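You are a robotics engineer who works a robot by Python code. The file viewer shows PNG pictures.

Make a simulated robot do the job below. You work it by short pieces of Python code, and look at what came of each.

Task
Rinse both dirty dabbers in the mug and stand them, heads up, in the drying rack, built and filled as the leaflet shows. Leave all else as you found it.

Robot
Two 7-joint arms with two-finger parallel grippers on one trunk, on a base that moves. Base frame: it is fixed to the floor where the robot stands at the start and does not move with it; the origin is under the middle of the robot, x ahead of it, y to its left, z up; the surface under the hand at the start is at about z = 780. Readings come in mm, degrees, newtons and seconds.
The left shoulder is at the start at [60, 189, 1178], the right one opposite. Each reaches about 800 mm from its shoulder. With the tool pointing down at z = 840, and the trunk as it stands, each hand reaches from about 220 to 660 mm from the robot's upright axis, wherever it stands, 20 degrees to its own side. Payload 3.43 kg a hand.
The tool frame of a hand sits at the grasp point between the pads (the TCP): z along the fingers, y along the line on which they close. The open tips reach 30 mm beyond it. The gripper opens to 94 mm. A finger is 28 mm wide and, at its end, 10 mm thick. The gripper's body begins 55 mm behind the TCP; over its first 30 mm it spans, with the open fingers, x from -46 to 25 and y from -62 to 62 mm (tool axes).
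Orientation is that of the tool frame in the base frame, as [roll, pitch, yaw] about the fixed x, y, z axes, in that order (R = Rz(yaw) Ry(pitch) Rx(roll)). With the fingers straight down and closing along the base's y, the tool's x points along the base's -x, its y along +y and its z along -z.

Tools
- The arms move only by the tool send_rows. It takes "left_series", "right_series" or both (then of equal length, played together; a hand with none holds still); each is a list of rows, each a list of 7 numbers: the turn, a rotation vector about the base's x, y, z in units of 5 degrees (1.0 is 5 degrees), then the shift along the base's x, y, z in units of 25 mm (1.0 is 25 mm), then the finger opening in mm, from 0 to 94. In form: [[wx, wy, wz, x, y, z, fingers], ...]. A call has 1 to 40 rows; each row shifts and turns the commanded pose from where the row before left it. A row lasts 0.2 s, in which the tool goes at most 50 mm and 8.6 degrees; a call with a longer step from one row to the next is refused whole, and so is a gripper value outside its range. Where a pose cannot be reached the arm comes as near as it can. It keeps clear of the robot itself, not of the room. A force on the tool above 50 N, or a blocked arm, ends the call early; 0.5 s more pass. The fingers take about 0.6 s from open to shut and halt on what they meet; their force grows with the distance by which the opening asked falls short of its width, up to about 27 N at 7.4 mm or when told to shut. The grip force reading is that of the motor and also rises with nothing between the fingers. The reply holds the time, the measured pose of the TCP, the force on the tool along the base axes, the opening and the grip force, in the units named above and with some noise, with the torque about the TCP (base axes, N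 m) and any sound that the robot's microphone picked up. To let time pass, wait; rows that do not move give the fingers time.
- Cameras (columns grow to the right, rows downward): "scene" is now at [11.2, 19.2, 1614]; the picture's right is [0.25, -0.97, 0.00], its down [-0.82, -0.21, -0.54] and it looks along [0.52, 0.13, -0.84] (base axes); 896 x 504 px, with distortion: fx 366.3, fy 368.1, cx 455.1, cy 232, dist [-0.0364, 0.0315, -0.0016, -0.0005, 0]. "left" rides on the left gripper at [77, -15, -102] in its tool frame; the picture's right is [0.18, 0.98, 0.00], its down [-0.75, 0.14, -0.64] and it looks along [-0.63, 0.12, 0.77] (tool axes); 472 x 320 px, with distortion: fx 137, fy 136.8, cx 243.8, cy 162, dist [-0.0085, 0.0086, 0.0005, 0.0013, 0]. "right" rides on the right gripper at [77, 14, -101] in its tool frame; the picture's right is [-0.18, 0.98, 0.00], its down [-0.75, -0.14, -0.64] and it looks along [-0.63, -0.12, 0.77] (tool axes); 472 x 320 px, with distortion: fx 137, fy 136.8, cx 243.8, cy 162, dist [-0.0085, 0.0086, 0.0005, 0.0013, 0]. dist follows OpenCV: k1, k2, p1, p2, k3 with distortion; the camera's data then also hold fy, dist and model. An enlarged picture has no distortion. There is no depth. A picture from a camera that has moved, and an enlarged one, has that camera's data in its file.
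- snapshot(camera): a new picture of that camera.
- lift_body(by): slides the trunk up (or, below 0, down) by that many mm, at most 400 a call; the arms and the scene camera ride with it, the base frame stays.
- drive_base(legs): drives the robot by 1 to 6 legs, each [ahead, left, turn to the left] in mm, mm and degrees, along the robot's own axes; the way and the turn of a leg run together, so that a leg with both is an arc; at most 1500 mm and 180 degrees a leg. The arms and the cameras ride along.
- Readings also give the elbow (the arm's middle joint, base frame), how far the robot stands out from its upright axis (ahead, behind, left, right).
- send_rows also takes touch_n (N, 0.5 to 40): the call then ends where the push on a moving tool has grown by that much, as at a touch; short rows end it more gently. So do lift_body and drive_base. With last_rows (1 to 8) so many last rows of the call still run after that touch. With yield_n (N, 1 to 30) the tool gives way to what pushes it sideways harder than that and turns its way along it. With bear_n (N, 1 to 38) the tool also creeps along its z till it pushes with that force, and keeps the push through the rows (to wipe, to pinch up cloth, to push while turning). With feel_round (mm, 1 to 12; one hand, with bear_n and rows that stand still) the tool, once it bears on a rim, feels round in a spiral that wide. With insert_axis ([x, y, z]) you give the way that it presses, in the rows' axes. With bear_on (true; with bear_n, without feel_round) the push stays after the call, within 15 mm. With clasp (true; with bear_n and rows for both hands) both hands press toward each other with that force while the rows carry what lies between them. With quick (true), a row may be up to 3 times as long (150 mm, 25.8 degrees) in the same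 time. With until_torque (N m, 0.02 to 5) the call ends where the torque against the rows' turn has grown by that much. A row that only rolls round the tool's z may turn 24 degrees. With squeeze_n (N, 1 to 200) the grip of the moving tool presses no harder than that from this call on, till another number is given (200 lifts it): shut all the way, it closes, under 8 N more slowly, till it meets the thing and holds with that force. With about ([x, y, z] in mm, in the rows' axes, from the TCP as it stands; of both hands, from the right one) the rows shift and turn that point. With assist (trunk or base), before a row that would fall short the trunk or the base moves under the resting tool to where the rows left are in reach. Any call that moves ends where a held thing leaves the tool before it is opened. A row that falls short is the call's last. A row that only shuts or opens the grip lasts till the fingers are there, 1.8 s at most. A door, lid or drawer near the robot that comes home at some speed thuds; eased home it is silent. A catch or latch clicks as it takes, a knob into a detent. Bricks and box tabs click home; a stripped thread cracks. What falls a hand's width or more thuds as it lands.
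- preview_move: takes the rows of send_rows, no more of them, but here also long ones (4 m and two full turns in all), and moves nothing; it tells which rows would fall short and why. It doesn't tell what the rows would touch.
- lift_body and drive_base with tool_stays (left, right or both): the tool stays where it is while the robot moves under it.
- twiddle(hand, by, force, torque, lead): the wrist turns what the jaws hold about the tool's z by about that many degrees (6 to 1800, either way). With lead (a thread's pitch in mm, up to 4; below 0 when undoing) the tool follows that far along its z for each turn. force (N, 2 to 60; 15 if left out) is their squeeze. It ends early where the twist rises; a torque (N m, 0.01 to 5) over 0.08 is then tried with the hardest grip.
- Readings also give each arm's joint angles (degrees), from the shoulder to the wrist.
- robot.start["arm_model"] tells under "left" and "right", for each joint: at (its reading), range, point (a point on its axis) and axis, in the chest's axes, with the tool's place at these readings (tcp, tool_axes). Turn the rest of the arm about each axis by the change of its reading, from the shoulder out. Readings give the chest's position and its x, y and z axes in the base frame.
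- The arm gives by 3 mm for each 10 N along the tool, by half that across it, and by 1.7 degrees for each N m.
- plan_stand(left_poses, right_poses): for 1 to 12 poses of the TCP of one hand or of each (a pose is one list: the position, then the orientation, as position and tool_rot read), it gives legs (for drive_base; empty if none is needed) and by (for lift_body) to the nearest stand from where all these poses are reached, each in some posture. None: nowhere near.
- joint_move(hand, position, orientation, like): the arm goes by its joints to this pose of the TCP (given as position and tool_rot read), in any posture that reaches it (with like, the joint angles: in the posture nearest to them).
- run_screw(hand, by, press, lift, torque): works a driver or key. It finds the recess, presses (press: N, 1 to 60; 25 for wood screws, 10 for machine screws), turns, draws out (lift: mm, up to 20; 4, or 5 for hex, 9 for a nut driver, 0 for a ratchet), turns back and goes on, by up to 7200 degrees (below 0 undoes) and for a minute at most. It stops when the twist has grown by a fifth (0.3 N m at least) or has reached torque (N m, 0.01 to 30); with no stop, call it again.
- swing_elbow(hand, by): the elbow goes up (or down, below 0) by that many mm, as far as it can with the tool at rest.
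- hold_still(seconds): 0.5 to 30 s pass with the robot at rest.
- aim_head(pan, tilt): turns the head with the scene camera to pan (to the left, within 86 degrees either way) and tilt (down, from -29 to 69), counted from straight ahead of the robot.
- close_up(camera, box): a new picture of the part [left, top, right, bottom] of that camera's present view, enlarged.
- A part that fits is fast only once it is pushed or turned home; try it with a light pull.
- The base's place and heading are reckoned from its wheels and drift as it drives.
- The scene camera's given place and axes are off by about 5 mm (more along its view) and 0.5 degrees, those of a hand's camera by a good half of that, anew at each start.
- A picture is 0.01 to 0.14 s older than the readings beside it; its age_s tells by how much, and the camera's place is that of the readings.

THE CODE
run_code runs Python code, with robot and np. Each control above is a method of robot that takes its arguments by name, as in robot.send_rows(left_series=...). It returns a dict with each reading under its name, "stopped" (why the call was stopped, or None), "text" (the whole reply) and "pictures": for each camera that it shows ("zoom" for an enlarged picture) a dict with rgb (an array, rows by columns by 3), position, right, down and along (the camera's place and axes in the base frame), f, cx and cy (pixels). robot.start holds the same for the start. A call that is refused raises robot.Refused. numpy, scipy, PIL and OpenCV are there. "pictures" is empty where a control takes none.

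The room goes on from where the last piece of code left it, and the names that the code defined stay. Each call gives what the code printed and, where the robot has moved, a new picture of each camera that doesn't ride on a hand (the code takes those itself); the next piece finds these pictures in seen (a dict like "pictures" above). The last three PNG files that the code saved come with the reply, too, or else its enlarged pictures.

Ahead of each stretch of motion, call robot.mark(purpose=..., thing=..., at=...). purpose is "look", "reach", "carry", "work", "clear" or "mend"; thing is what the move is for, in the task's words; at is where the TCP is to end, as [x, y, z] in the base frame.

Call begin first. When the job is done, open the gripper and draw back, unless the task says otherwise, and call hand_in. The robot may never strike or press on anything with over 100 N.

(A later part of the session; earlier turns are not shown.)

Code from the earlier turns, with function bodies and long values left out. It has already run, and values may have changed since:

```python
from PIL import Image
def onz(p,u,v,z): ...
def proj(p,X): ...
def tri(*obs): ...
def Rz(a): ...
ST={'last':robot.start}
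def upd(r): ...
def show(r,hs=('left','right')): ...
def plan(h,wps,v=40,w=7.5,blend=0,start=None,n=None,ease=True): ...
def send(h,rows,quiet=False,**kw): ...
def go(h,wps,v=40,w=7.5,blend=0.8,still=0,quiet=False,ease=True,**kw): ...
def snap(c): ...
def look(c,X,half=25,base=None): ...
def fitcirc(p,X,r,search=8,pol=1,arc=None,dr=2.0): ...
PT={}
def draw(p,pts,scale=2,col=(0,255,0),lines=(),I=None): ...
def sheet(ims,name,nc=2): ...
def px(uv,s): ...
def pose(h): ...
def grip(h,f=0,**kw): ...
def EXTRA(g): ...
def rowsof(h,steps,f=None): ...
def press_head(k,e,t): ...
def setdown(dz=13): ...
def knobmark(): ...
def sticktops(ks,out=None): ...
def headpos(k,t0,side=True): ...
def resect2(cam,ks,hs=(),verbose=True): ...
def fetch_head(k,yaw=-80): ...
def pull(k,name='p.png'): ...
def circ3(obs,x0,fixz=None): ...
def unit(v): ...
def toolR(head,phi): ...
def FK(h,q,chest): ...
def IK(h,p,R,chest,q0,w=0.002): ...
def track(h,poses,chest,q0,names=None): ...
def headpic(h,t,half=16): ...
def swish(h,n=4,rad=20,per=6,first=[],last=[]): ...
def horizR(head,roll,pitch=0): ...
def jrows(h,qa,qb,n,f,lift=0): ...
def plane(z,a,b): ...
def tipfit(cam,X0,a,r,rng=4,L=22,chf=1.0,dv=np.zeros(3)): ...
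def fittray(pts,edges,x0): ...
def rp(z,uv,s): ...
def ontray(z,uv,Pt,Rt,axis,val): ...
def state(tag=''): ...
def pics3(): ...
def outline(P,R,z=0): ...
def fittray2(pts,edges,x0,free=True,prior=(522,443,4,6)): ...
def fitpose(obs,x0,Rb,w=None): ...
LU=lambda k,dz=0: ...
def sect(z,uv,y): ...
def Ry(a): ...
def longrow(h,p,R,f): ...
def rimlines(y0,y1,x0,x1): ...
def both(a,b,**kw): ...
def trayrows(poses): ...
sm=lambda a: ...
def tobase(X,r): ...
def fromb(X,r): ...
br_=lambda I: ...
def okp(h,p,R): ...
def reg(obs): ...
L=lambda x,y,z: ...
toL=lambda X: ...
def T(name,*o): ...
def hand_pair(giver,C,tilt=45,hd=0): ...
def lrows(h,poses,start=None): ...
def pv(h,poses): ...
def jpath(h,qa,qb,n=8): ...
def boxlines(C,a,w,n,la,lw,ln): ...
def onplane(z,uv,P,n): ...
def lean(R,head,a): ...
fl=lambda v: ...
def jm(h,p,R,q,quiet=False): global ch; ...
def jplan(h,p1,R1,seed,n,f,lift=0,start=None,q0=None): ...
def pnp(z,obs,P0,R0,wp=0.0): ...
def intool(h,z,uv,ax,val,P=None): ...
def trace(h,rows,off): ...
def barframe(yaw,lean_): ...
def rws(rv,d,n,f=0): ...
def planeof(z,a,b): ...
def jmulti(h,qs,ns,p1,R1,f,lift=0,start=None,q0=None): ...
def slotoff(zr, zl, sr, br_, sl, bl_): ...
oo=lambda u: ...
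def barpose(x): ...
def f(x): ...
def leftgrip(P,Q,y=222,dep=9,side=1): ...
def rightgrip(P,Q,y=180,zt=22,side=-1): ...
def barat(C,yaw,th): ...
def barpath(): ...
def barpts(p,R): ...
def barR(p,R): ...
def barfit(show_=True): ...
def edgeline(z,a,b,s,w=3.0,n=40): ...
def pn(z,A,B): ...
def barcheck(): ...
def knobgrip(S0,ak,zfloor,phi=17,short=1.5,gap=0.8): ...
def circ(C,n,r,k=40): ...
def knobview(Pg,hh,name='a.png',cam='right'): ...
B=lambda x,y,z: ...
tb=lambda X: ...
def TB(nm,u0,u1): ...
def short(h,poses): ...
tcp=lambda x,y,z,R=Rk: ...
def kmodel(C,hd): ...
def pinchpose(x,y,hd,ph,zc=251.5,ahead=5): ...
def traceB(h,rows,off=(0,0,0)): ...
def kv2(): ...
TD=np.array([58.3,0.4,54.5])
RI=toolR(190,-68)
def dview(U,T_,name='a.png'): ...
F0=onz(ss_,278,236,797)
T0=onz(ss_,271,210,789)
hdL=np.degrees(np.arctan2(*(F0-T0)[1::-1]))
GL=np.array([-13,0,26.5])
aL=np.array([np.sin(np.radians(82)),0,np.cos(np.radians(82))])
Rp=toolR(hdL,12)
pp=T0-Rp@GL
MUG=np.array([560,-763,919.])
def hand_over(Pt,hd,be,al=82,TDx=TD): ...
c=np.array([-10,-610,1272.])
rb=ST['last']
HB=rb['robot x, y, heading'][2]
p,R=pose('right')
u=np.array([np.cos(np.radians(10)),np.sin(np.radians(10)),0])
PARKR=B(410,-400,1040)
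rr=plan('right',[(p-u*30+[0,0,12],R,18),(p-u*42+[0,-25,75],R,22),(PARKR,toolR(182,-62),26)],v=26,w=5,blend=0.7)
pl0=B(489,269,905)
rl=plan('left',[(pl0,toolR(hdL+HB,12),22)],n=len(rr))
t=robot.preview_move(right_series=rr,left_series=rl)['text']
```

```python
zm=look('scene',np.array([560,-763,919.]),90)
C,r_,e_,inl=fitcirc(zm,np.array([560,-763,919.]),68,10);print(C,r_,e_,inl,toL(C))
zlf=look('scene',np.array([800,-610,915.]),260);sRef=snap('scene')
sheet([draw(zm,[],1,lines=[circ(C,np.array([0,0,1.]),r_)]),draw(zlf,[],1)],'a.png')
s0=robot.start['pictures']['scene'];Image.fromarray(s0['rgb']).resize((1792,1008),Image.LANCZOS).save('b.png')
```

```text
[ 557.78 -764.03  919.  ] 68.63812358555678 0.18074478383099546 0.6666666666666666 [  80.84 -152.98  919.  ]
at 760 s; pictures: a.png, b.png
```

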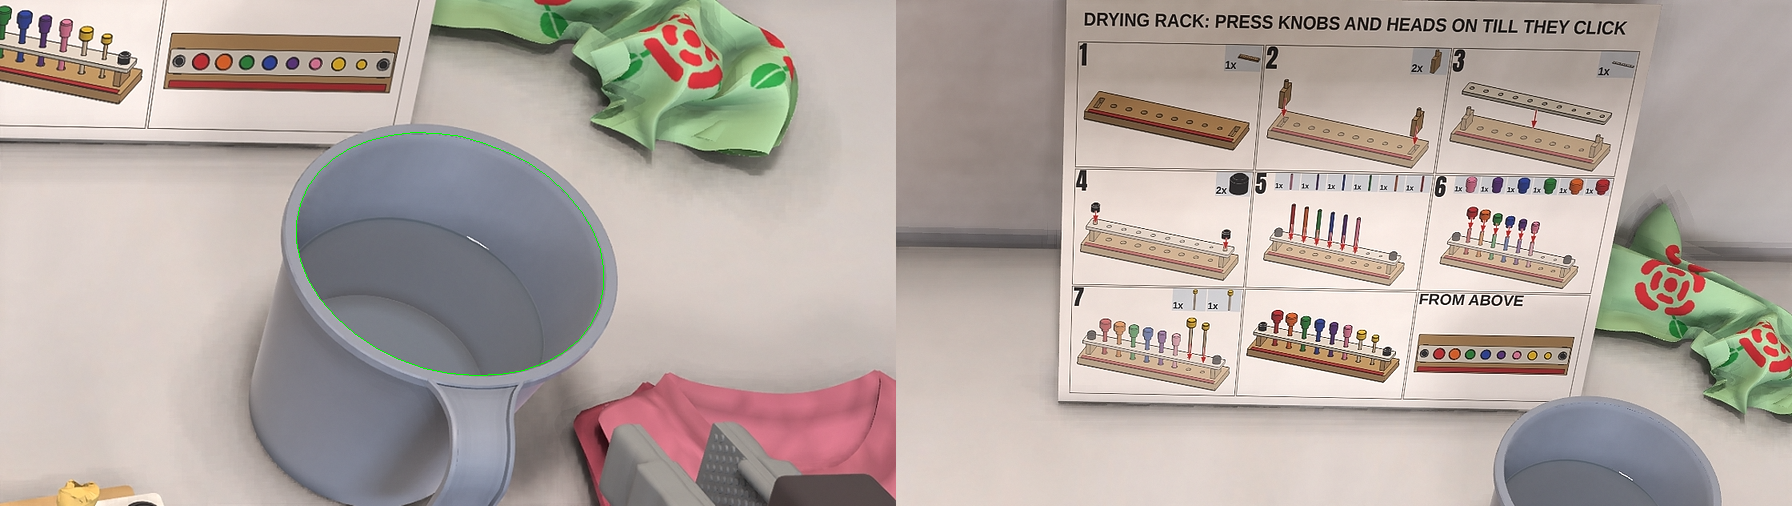

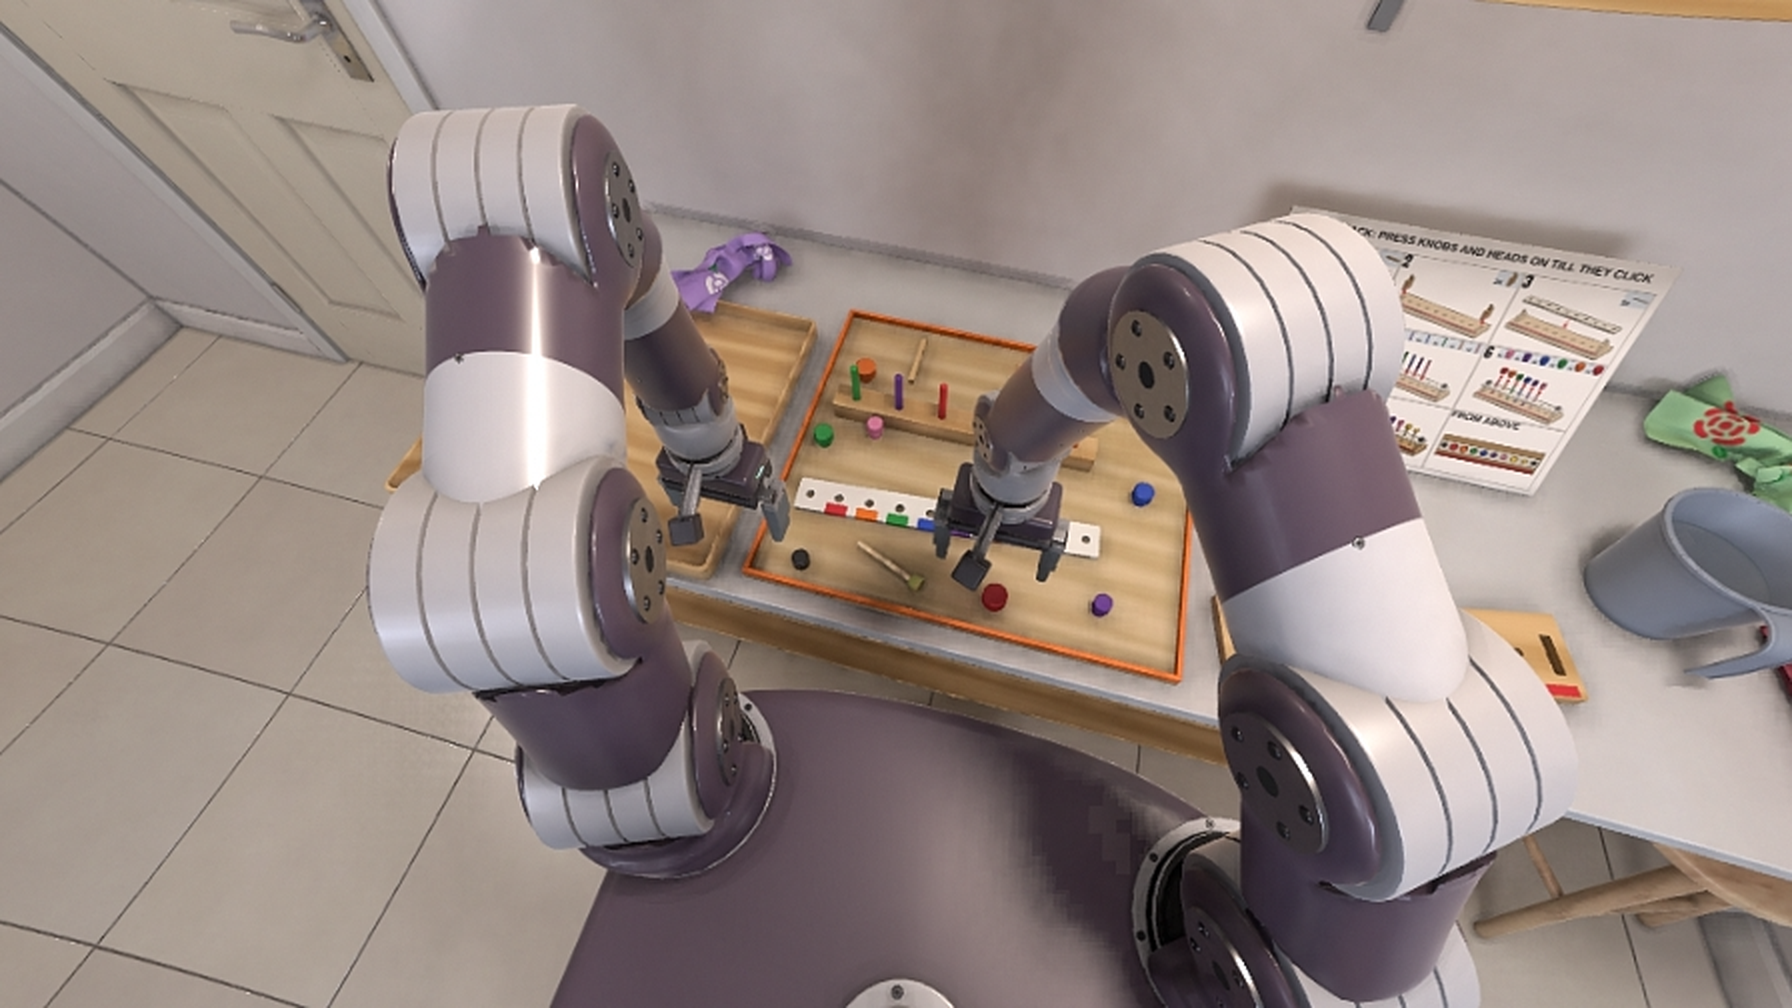

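```python
MUGL=toL(C)
robot.mark(purpose='reach',thing='large dabber',at=[549,169,905])
r=upd(robot.drive_base(legs=[[122,272,0]]));show(r);print(r['robot x, y, heading'],r['chest position']);ch=np.array(r['chest position'])
zl=look('left',(F0+T0)/2,70)
sheet([draw(snap('left'),[F0,T0],2),draw(zl,[F0,T0],2)],'a.png')
```

```text
t 762.2 stopped: None
  left [546.3, 163.3, 907.6] [179.8, -12.0, -152.2] F [0.2, 0.5, -0.4] T [0.01, -0.01, 0.0] w 22.2 g 0.1 J [12.7, 76.8, -6.7, 80.9, 4.6, 40.7, 10.8]
  right [472.6, -512.1, 1038.6] [-179.7, 62.0, -177.8] F [0.3, -0.1, -0.5] T [-0.02, 0.03, 0.03] w 25.7 g 0.1 J [52.1, 48.3, 17.4, 122.6, -50.3, -67.1, -7.6]
[60.2, -114.9, 0.5] [61.5, -114.7, 1269.2]
at 762 s; pictures: scene, a.png
```

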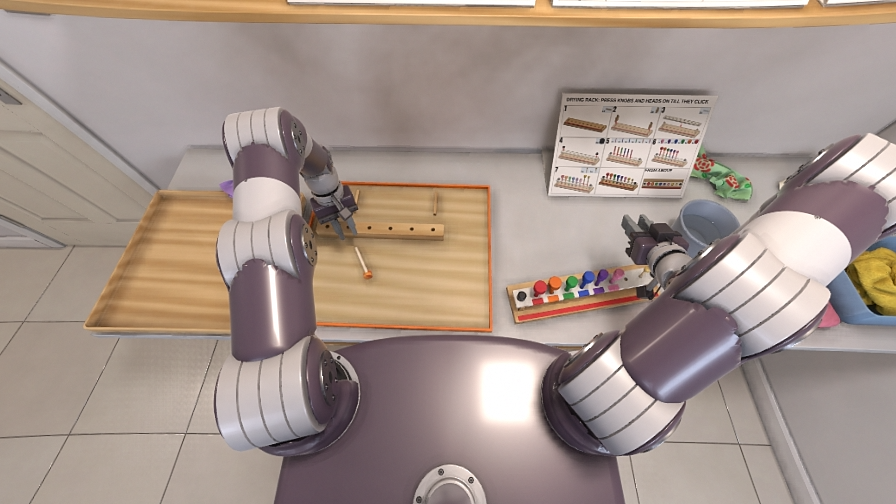

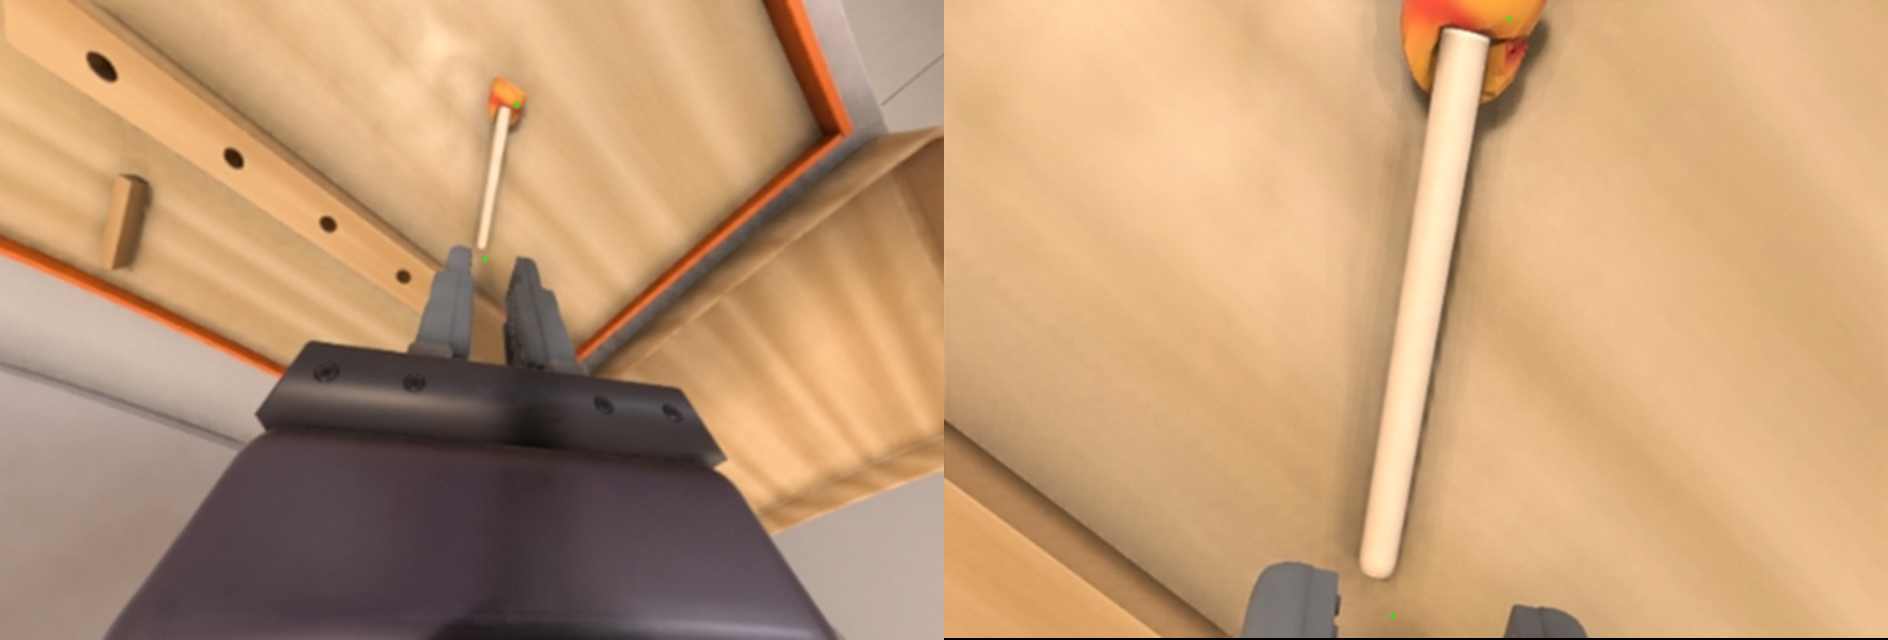

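```python
zl=look('left',(F0+T0)/2+[-12,-10,0],80);zs=look('scene',(F0+T0)/2+[-12,-10,0],40);zf=look('left',F0+[-8,-12,0],20)
uv=proj(zs,F0+[-8,-12,0])
I=Image.fromarray(zs['rgb']).crop((uv[0]-118,uv[1]-80,uv[0]+118,uv[1]+80)).resize((944,640),Image.BICUBIC)
sheet([draw(zl,[],2),draw(zs,[],1),draw(zf,[],2),I],'a.png')
```

```text
at 762 s; pictures: a.png
```

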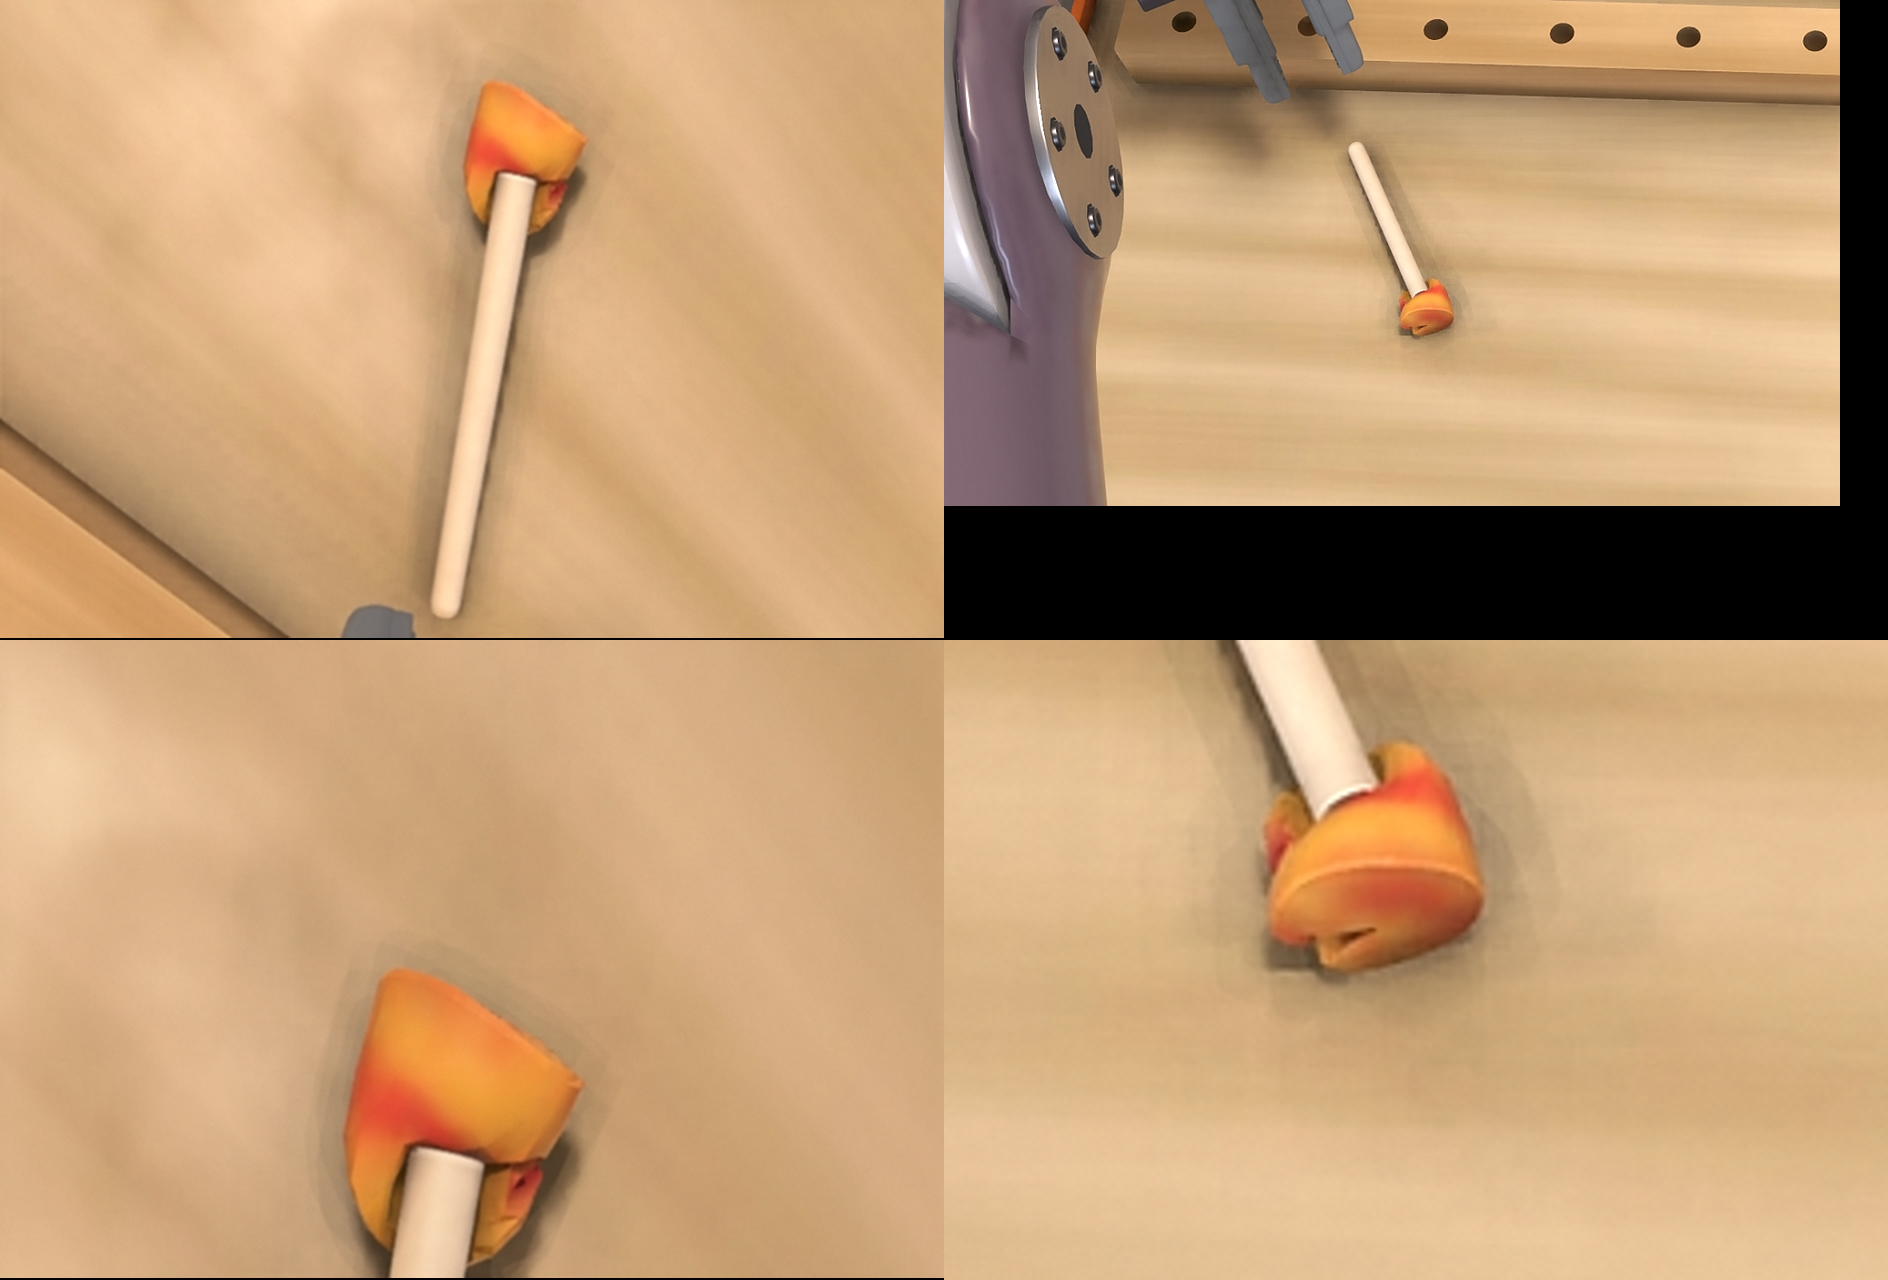

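```python
Tq,e1=tri((zl,*px((446,605),2)),(zs,1355.5-944,149));Eq,e2=tri((zl,*px((516,178),2)),(zs,uv[0]-118+(1345-944)/4,uv[1]-80+(803-640)/4))
print(Tq,e1,Eq,e2,np.linalg.norm(Tq-Eq))
aq=unit(Eq-Tq);print(np.degrees(np.arcsin(aq[2])),np.degrees(np.arctan2(aq[1],aq[0])))
w1=onz(zl,*px((498,176),2),Eq[2]);w2=onz(zl,*px((535,180),2),Eq[2]);print('dia',np.linalg.norm(w1-w2))
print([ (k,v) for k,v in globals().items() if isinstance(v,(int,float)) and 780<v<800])
print(onz(zs,1400-944,92,786))
```

```text
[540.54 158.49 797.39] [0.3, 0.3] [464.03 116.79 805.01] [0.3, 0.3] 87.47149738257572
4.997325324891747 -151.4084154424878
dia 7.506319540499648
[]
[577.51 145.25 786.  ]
at 762 s; pictures: none, as the robot has not moved
```

```python
hq=np.degrees(np.arctan2(aq[1],aq[0]));Rp=toolR(hq,12);uq=unit(aq*[1,1,0])
cq=Tq-uq*3.0;cq[2]=793.7;pq=cq-Rp@[-14,0,30];print(pq)
robot.mark(purpose='reach',thing='large dabber',at=fl(pq))
r=go('left',[(pq+[0,0,10],Rp,20)],v=22,w=2,still=1)
p,R=pose('left');zl2=look('left',Tq+uq*25,40)
Tq2,e1=tri((zl,*px((446,605),2)),(zs,1355.5-944,149));print(R.T@(Tq-p),R.T@(Eq-p))
sheet([draw(zl2,[Tq,Eq],2),draw(look('scene',Tq,30),[],1)],'a.png')
```

```text
[536.63 156.36 825.96]
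t 763.6 stopped: None
  left [539.2, 160.8, 835.2] [180.0, -11.9, -151.8] F [0.8, -0.2, 0.8] T [-0.01, 0.01, -0.01] w 20.1 g 0.0 J [12.4, 86.7, -4.8, 72.8, 5.3, 36.9, 10.8]
  > left joints allow a turn about the tool's z of: [180.0, -160.0]
[-7.69 -2.15 35.87] [79.17 -2.51 46.26]
at 764 s; pictures: scene, a.png
```

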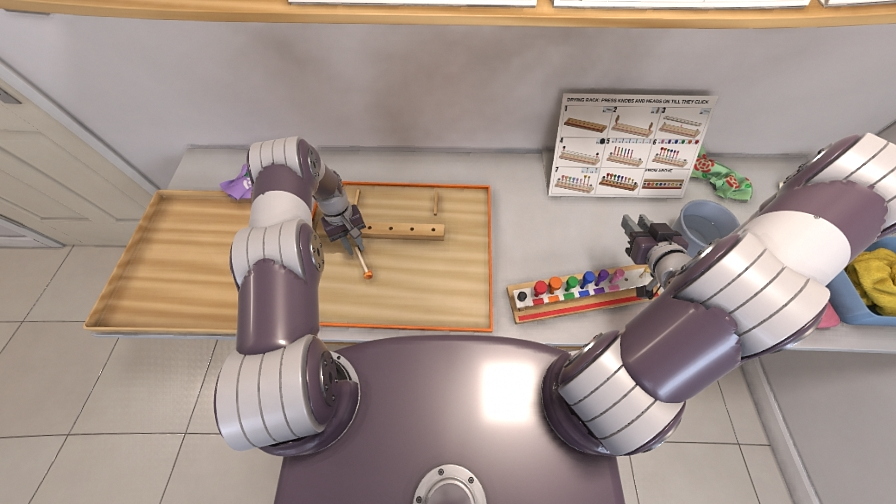

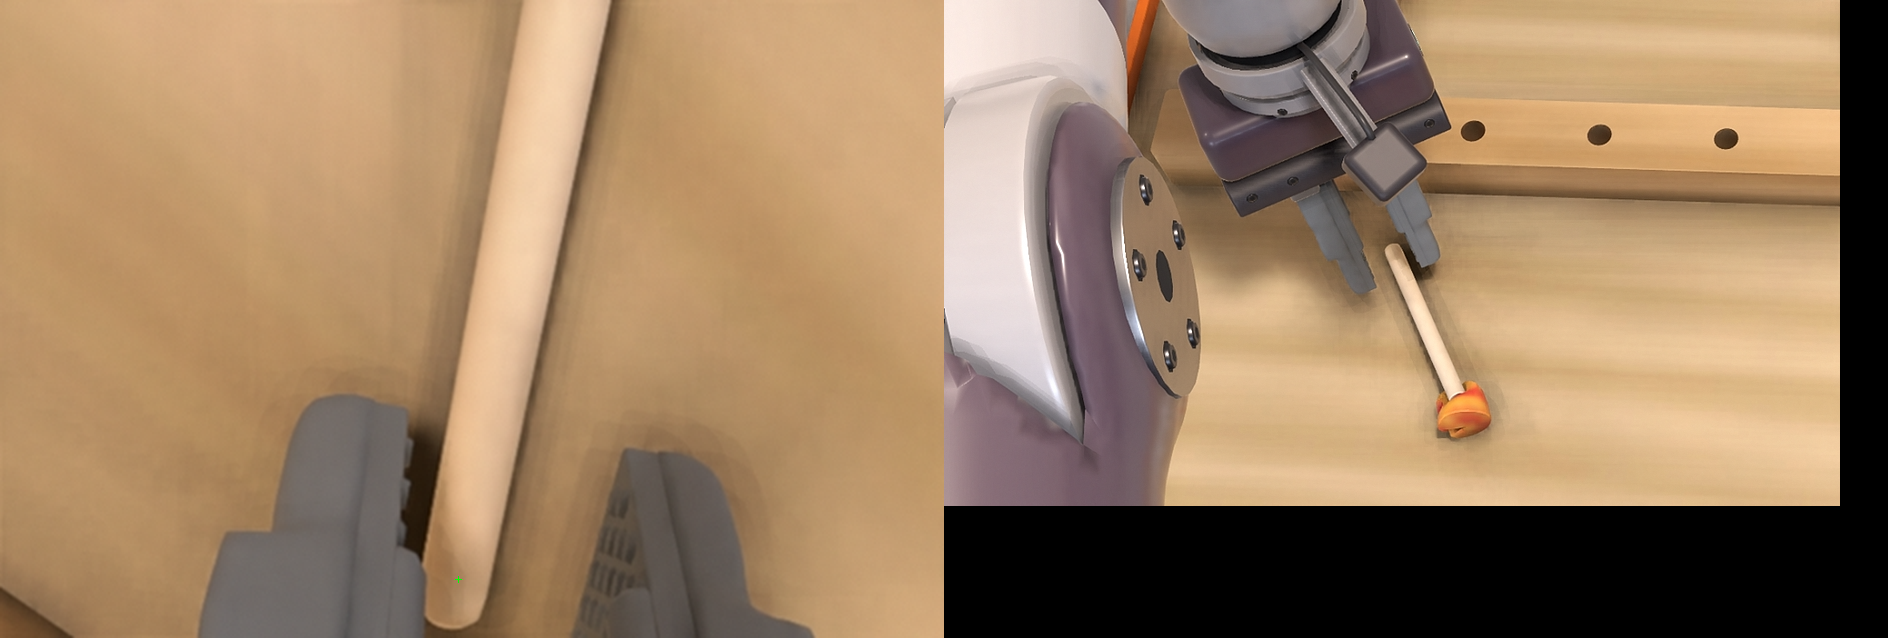

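```python
d=R@np.array([3.5,-2.3,0]);d[2]=0
r=send('left',rowsof('left',[([d[0],d[1],-3],2),([0,0,-10],6)],f=18),touch_n=2)
p,R=pose('left');print('corner',p+R@[-14,0,30],R.T@(Tq-p))
if r['stopped']:
    r=grip('left',0,squeeze_n=200)
    p0,R0=pose('left');s_a=look('scene',Tq+uq*50,70);l_a=look('left',Tq+uq*55,60)
    robot.mark(purpose='carry',thing='large dabber (first 15 mm, check it is free)',at=fl(p0+[0,0,16]))
    r=send('left',rowsof('left',[([0,0,16],6),([0,0,0],2)]),touch_n=2)
    s_b=look('scene',Tq+uq*50,70);l_b=look('left',Tq+uq*55+[0,0,16],60)
    sheet([draw(l_a,[],2),draw(l_b,[],2),draw(s_a,[],1),draw(s_b,[],1)],'a.png')
```

```text
t 765.5 stopped: None
  left [537.5, 156.0, 822.6] [-179.7, -12.3, -151.5] F [0.1, -0.8, -0.3] T [-0.02, 0.01, -0.01] w 18.2 g 0.1 J [12.1, 88.7, -4.6, 71.1, 6.2, 36.6, 10.6]
  > left joints allow a turn about the tool's z of: [180.0, -160.0]
corner [543.02 158.53 789.93] [-10.27   1.11  23.17]
at 765 s; pictures: scene
```

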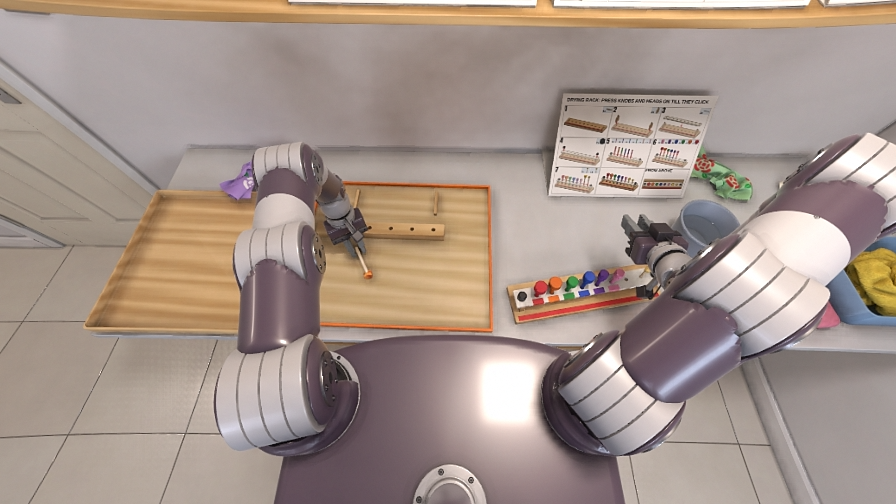

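```python
r=send('left',rowsof('left',[([0,0,-6],5)],f=18),touch_n=2)
p,R=pose('left');print('corner',p+R@[-14,0,30])
l_a=look('left',p+R@[10,0,28],35);s_a=look('scene',p+R@[20,0,28],30)
sheet([draw(l_a,[p+R@[-14,0,26.3],p+R@[14,0,29]],2),draw(s_a,[],1)],'a.png')
```

```text
t 766.7 stopped: stopped in row 4 (left hand): the force on the tool changed by as much as was asked; the commanded pose now lies on the row's line, as far along as the tool got
  left [538.3, 154.5, 821.2] [-179.6, -12.2, -151.6] F [0.5, -0.4, 0.1] T [0.01, 0.01, -0.01] w 18.2 g 0.1 J [12.0, 89.2, -4.6, 70.4, 6.2, 36.7, 10.8]
  > left joints allow a turn about the tool's z of: [180.0, -160.0]
  > stopped in row 4 (left hand): the force on the tool changed by as much as was asked; the commanded pose now lies on the row's line, as far along as the tool got
corner [543.64 158.72 787.12]
at 767 s; pictures: scene, a.png
```

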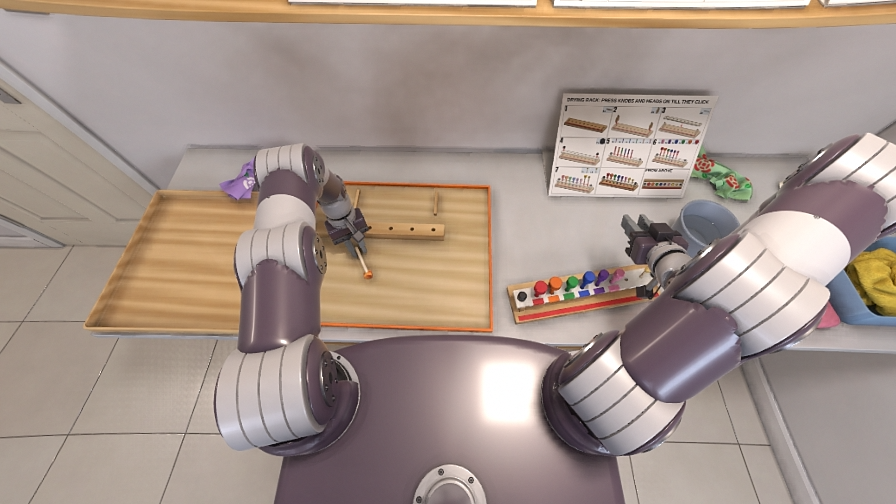

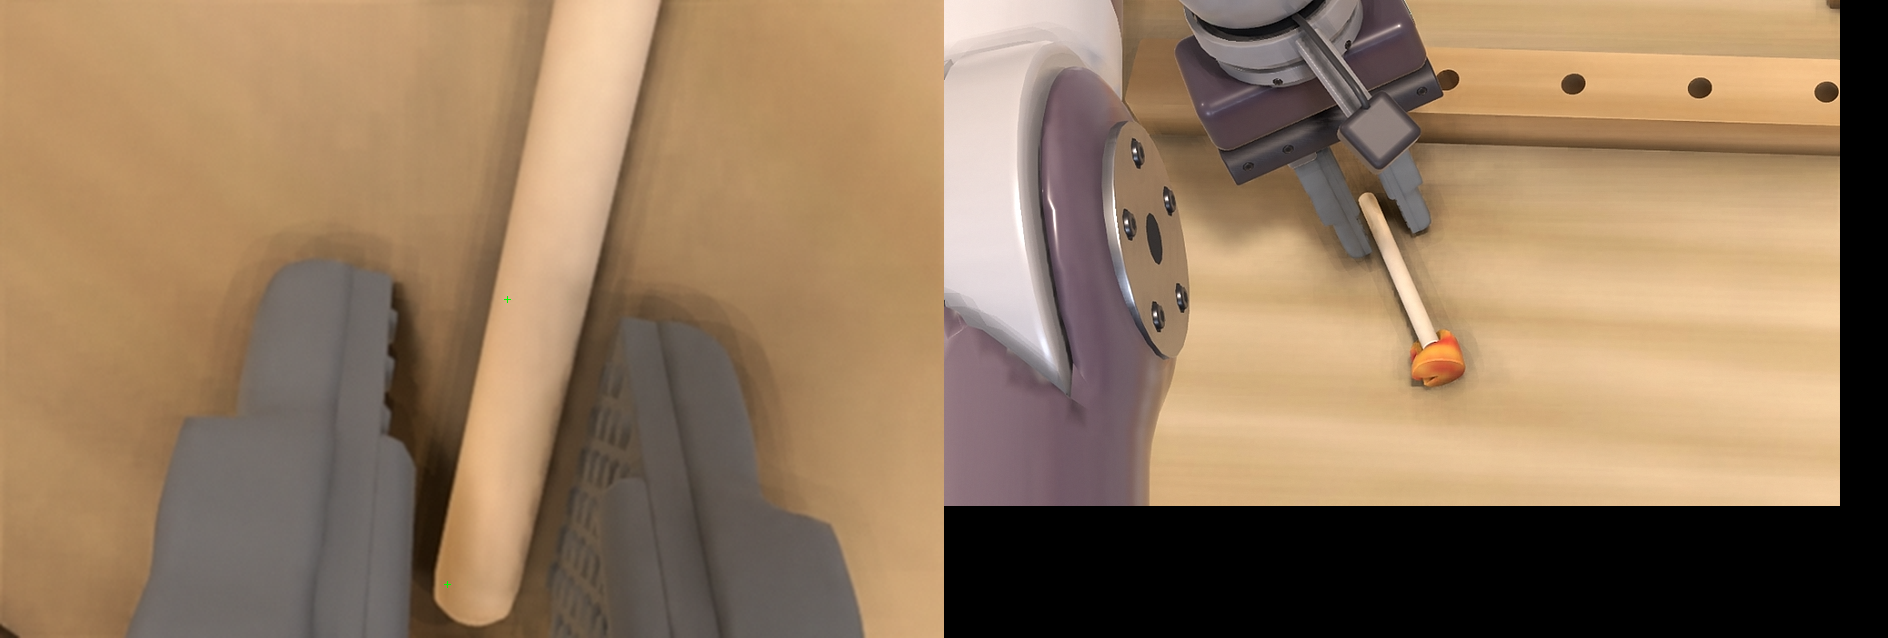

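```python
d=R@np.array([0,2.3,0]);d[2]=0.2
r=send('left',rowsof('left',[(d,2)],f=13))
r=grip('left',0,squeeze_n=24)
p0,R0=pose('left');X=p0+R0@[45,0,32];s_a=look('scene',X,70);l_a=look('left',X,65)
robot.mark(purpose='carry',thing='large dabber (first 15 mm, check it is free)',at=fl(p0+[0,0,16]))
r=send('left',rowsof('left',[([0,0,16],6),([0,0,0],2)]),touch_n=2)
s_b=look('scene',X,70);l_b=look('left',X+[0,0,16],65)
sheet([draw(l_a,[],2),draw(l_b,[],2),draw(s_a,[],1),draw(s_b,[],1)],'a.png')
```

```text
t 767.3 stopped: None
  left [537.2, 156.5, 821.0] [-179.7, -12.3, -151.5] F [0.0, -1.1, 1.3] T [-0.01, 0.05, -0.01] w 13.2 g 0.0 J [12.3, 89.0, -4.5, 70.7, 6.1, 36.7, 10.6]
  > left joints allow a turn about the tool's z of: [180.0, -160.0]
t 768.3 stopped: None
  left [536.7, 156.9, 820.9] [-179.7, -11.9, -151.5] F [0.4, -0.4, 0.0] T [0.0, -0.01, 0.01] w 6.4 g 24.1 J [12.3, 88.8, -4.4, 71.0, 6.0, 36.2, 10.6]
  > left joints allow a turn about the tool's z of: [180.0, -160.0]
t 770.3 stopped: None
  left [536.6, 157.1, 837.7] [-179.8, -11.9, -151.5] F [-0.1, 0.5, 0.7] T [0.01, 0.0, 0.01] w 6.4 g 24.7 J [12.3, 85.6, -4.0, 73.9, 6.0, 36.2, 10.6]
  > left joints allow a turn about the tool's z of: [180.0, -160.0]
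at 771 s; pictures: scene, a.png
```

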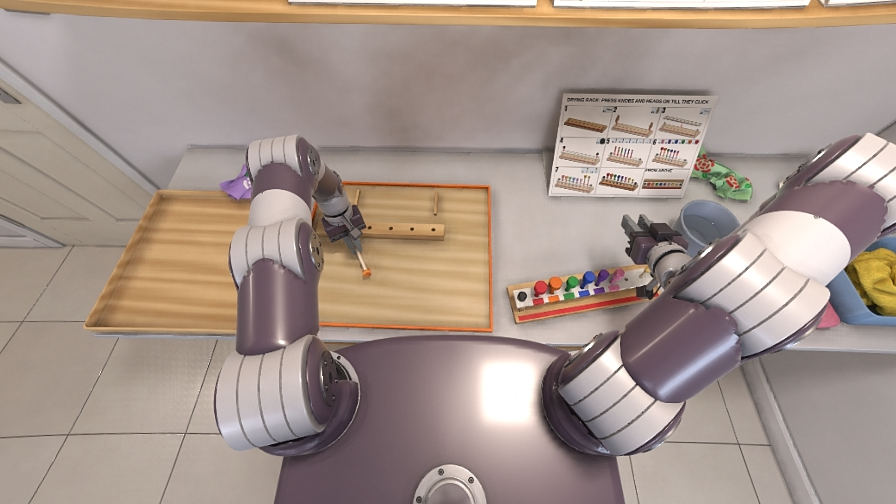

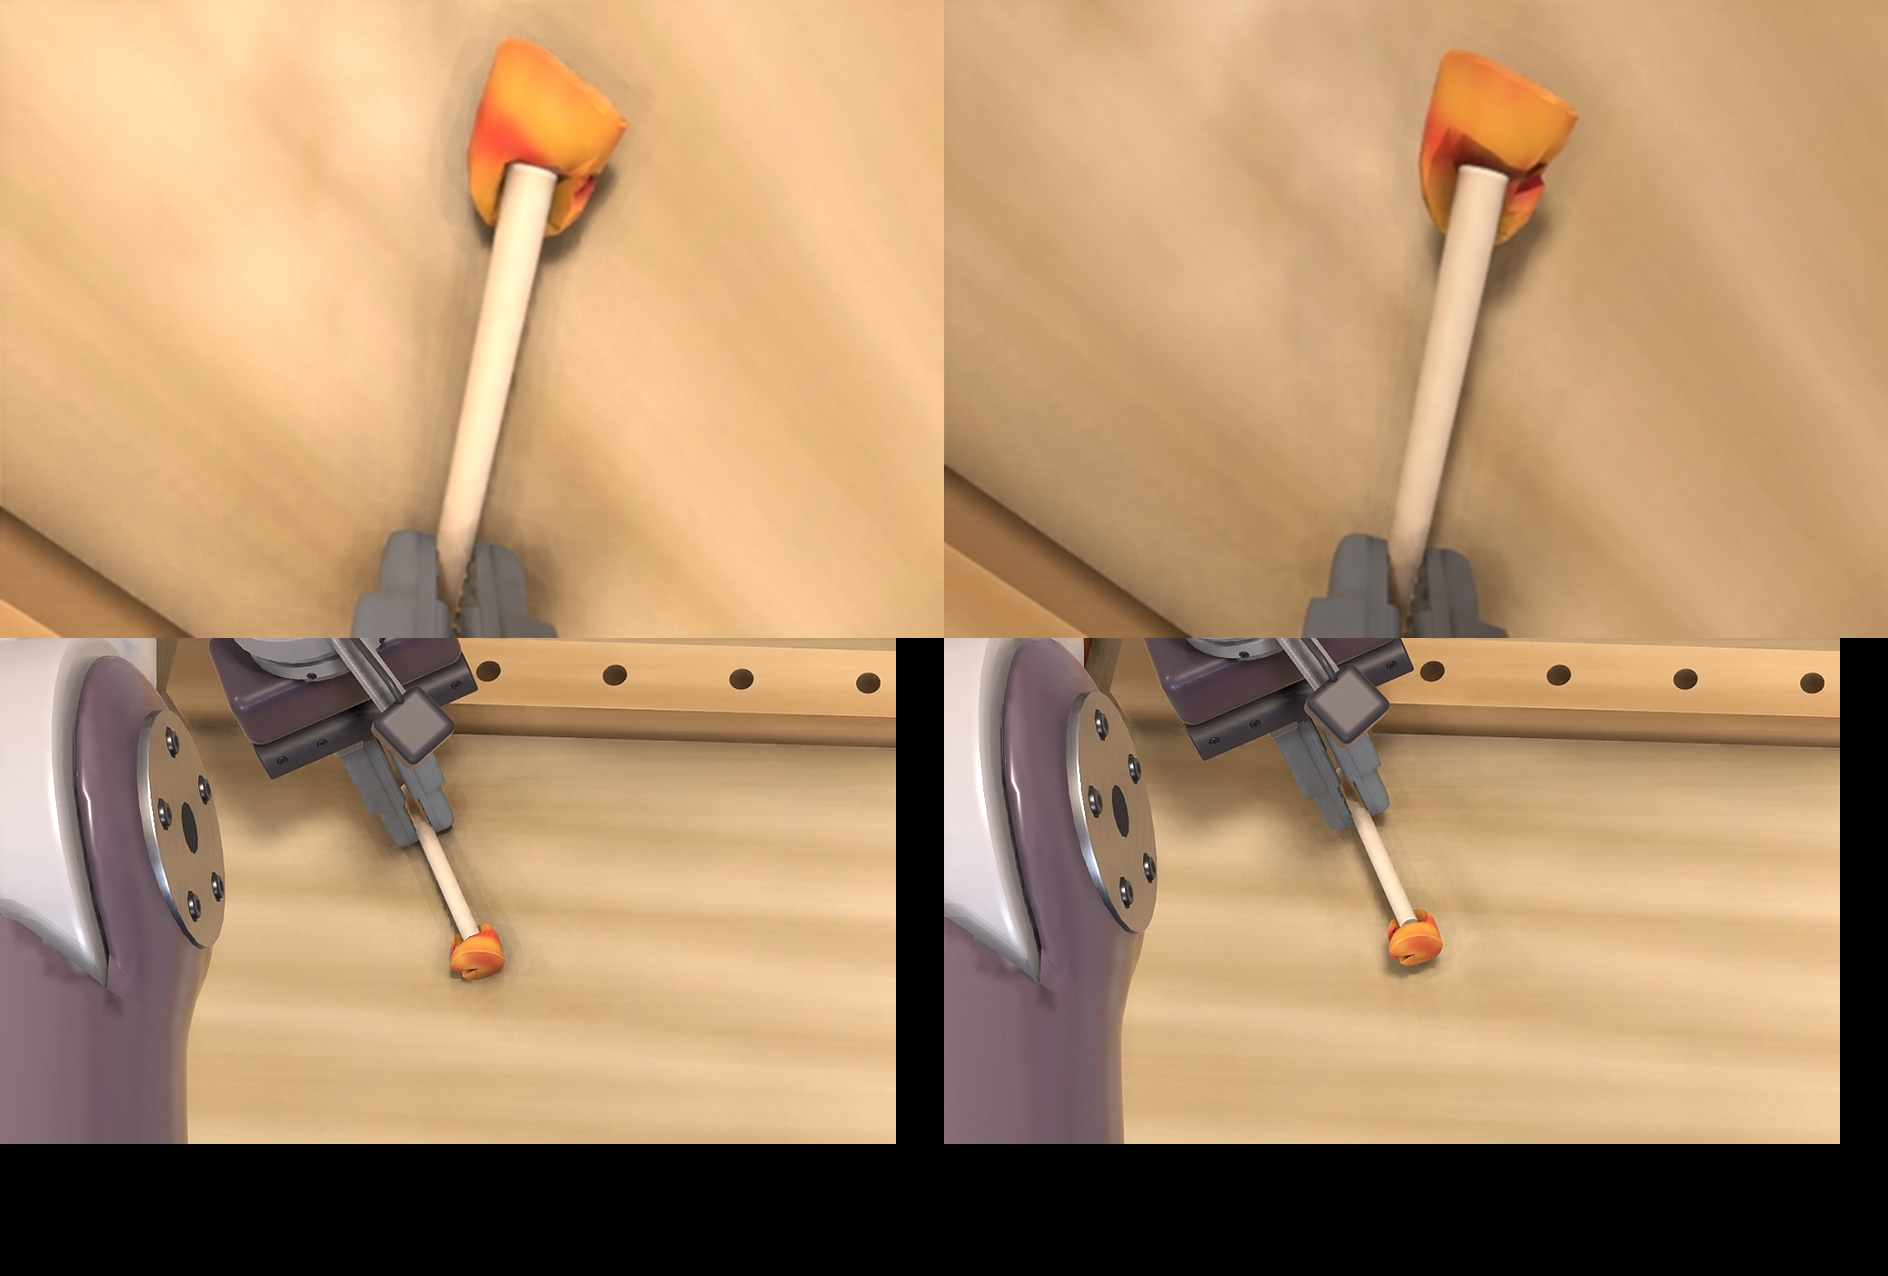

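```python
p,R=pose('left')
robot.mark(purpose='carry',thing='large dabber',at=fl(p+[0,0,75]))
r=send('left',rowsof('left',[([0,0,75],15),([0,0,0],2)]),touch_n=2)
p,R=pose('left');Xf=p+R@[85,0,38]
s_b=look('scene',(Xf+[Xf[0],Xf[1],788])/2,40);l_b=look('left',Xf,30)
sheet([draw(l_b,[],2),draw(s_b,[[Xf[0],Xf[1],788]],1)],'a.png')
```

```text
t 774.2 stopped: None
  left [533.9, 158.4, 911.6] [-179.8, -12.0, -151.5] F [1.1, 0.6, -0.8] T [0.0, -0.01, 0.03] w 6.4 g 23.8 J [12.5, 72.7, -3.3, 84.2, 5.7, 38.1, 10.7]
  > left joints allow a turn about the tool's z of: [180.0, -160.0]
at 774 s; pictures: scene, a.png
```

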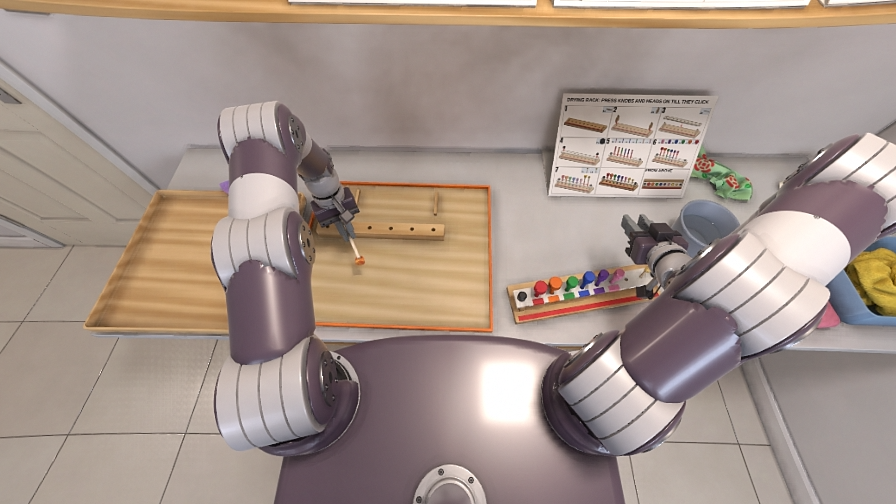

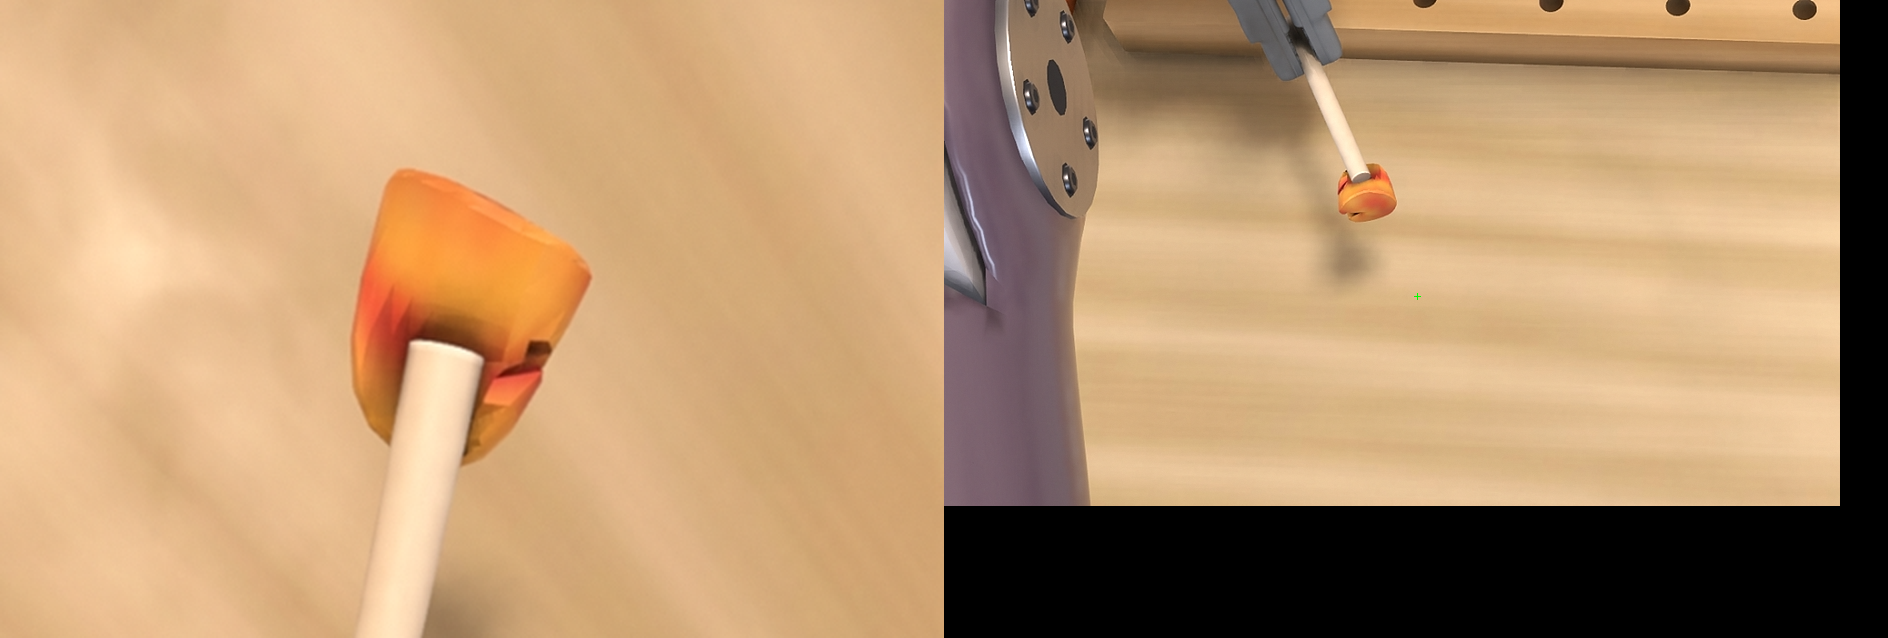

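```python
rb=ST['last'];HB=rb['robot x, y, heading'][2]
GL=np.array([-17,0,26.2]);aL=np.array([np.sin(np.radians(83)),0,np.cos(np.radians(83))]);FOAM=np.array([82,0,42.])
Rw=toolR(153,-60);MUG=L(*MUGL);S2=np.array([-10,-610,0.])
pw=np.array([MUG[0],MUG[1],975])-Rw@FOAM;print(pw)
tgt=B(*(Rz(-HB)@(pw-S2)))
rows=jplan('left',tgt,Rw,[-38,58,9,90,12,-45,-5],17,0,lift=25)
t=robot.preview_move(left_series=rows)['text'];print(t[:300]);trace('left',rows,FOAM)
```

```text
[ 561.9  -766.13 1067.01]
left to [-37.0, 57.0, 7.0, 90.0, 15.0, -34.0, -7.0] err 0.0 max step 33 5.9 min z 914
every row is in reach
[147. 723. 887.] [162. 704. 887.] [177. 683. 888.] [191. 661. 890.] [205. 637. 893.] [217. 612. 897.] [228. 586. 902.] [238. 559. 907.] [246. 530. 913.] [251. 501. 919.] [255. 471. 927.] [257. 441. 935.] [256. 411. 943.] [253. 381. 953.] [247. 351. 963.] [241. 330. 971.] [238. 322. 975.]
at 774 s; pictures: scene
```

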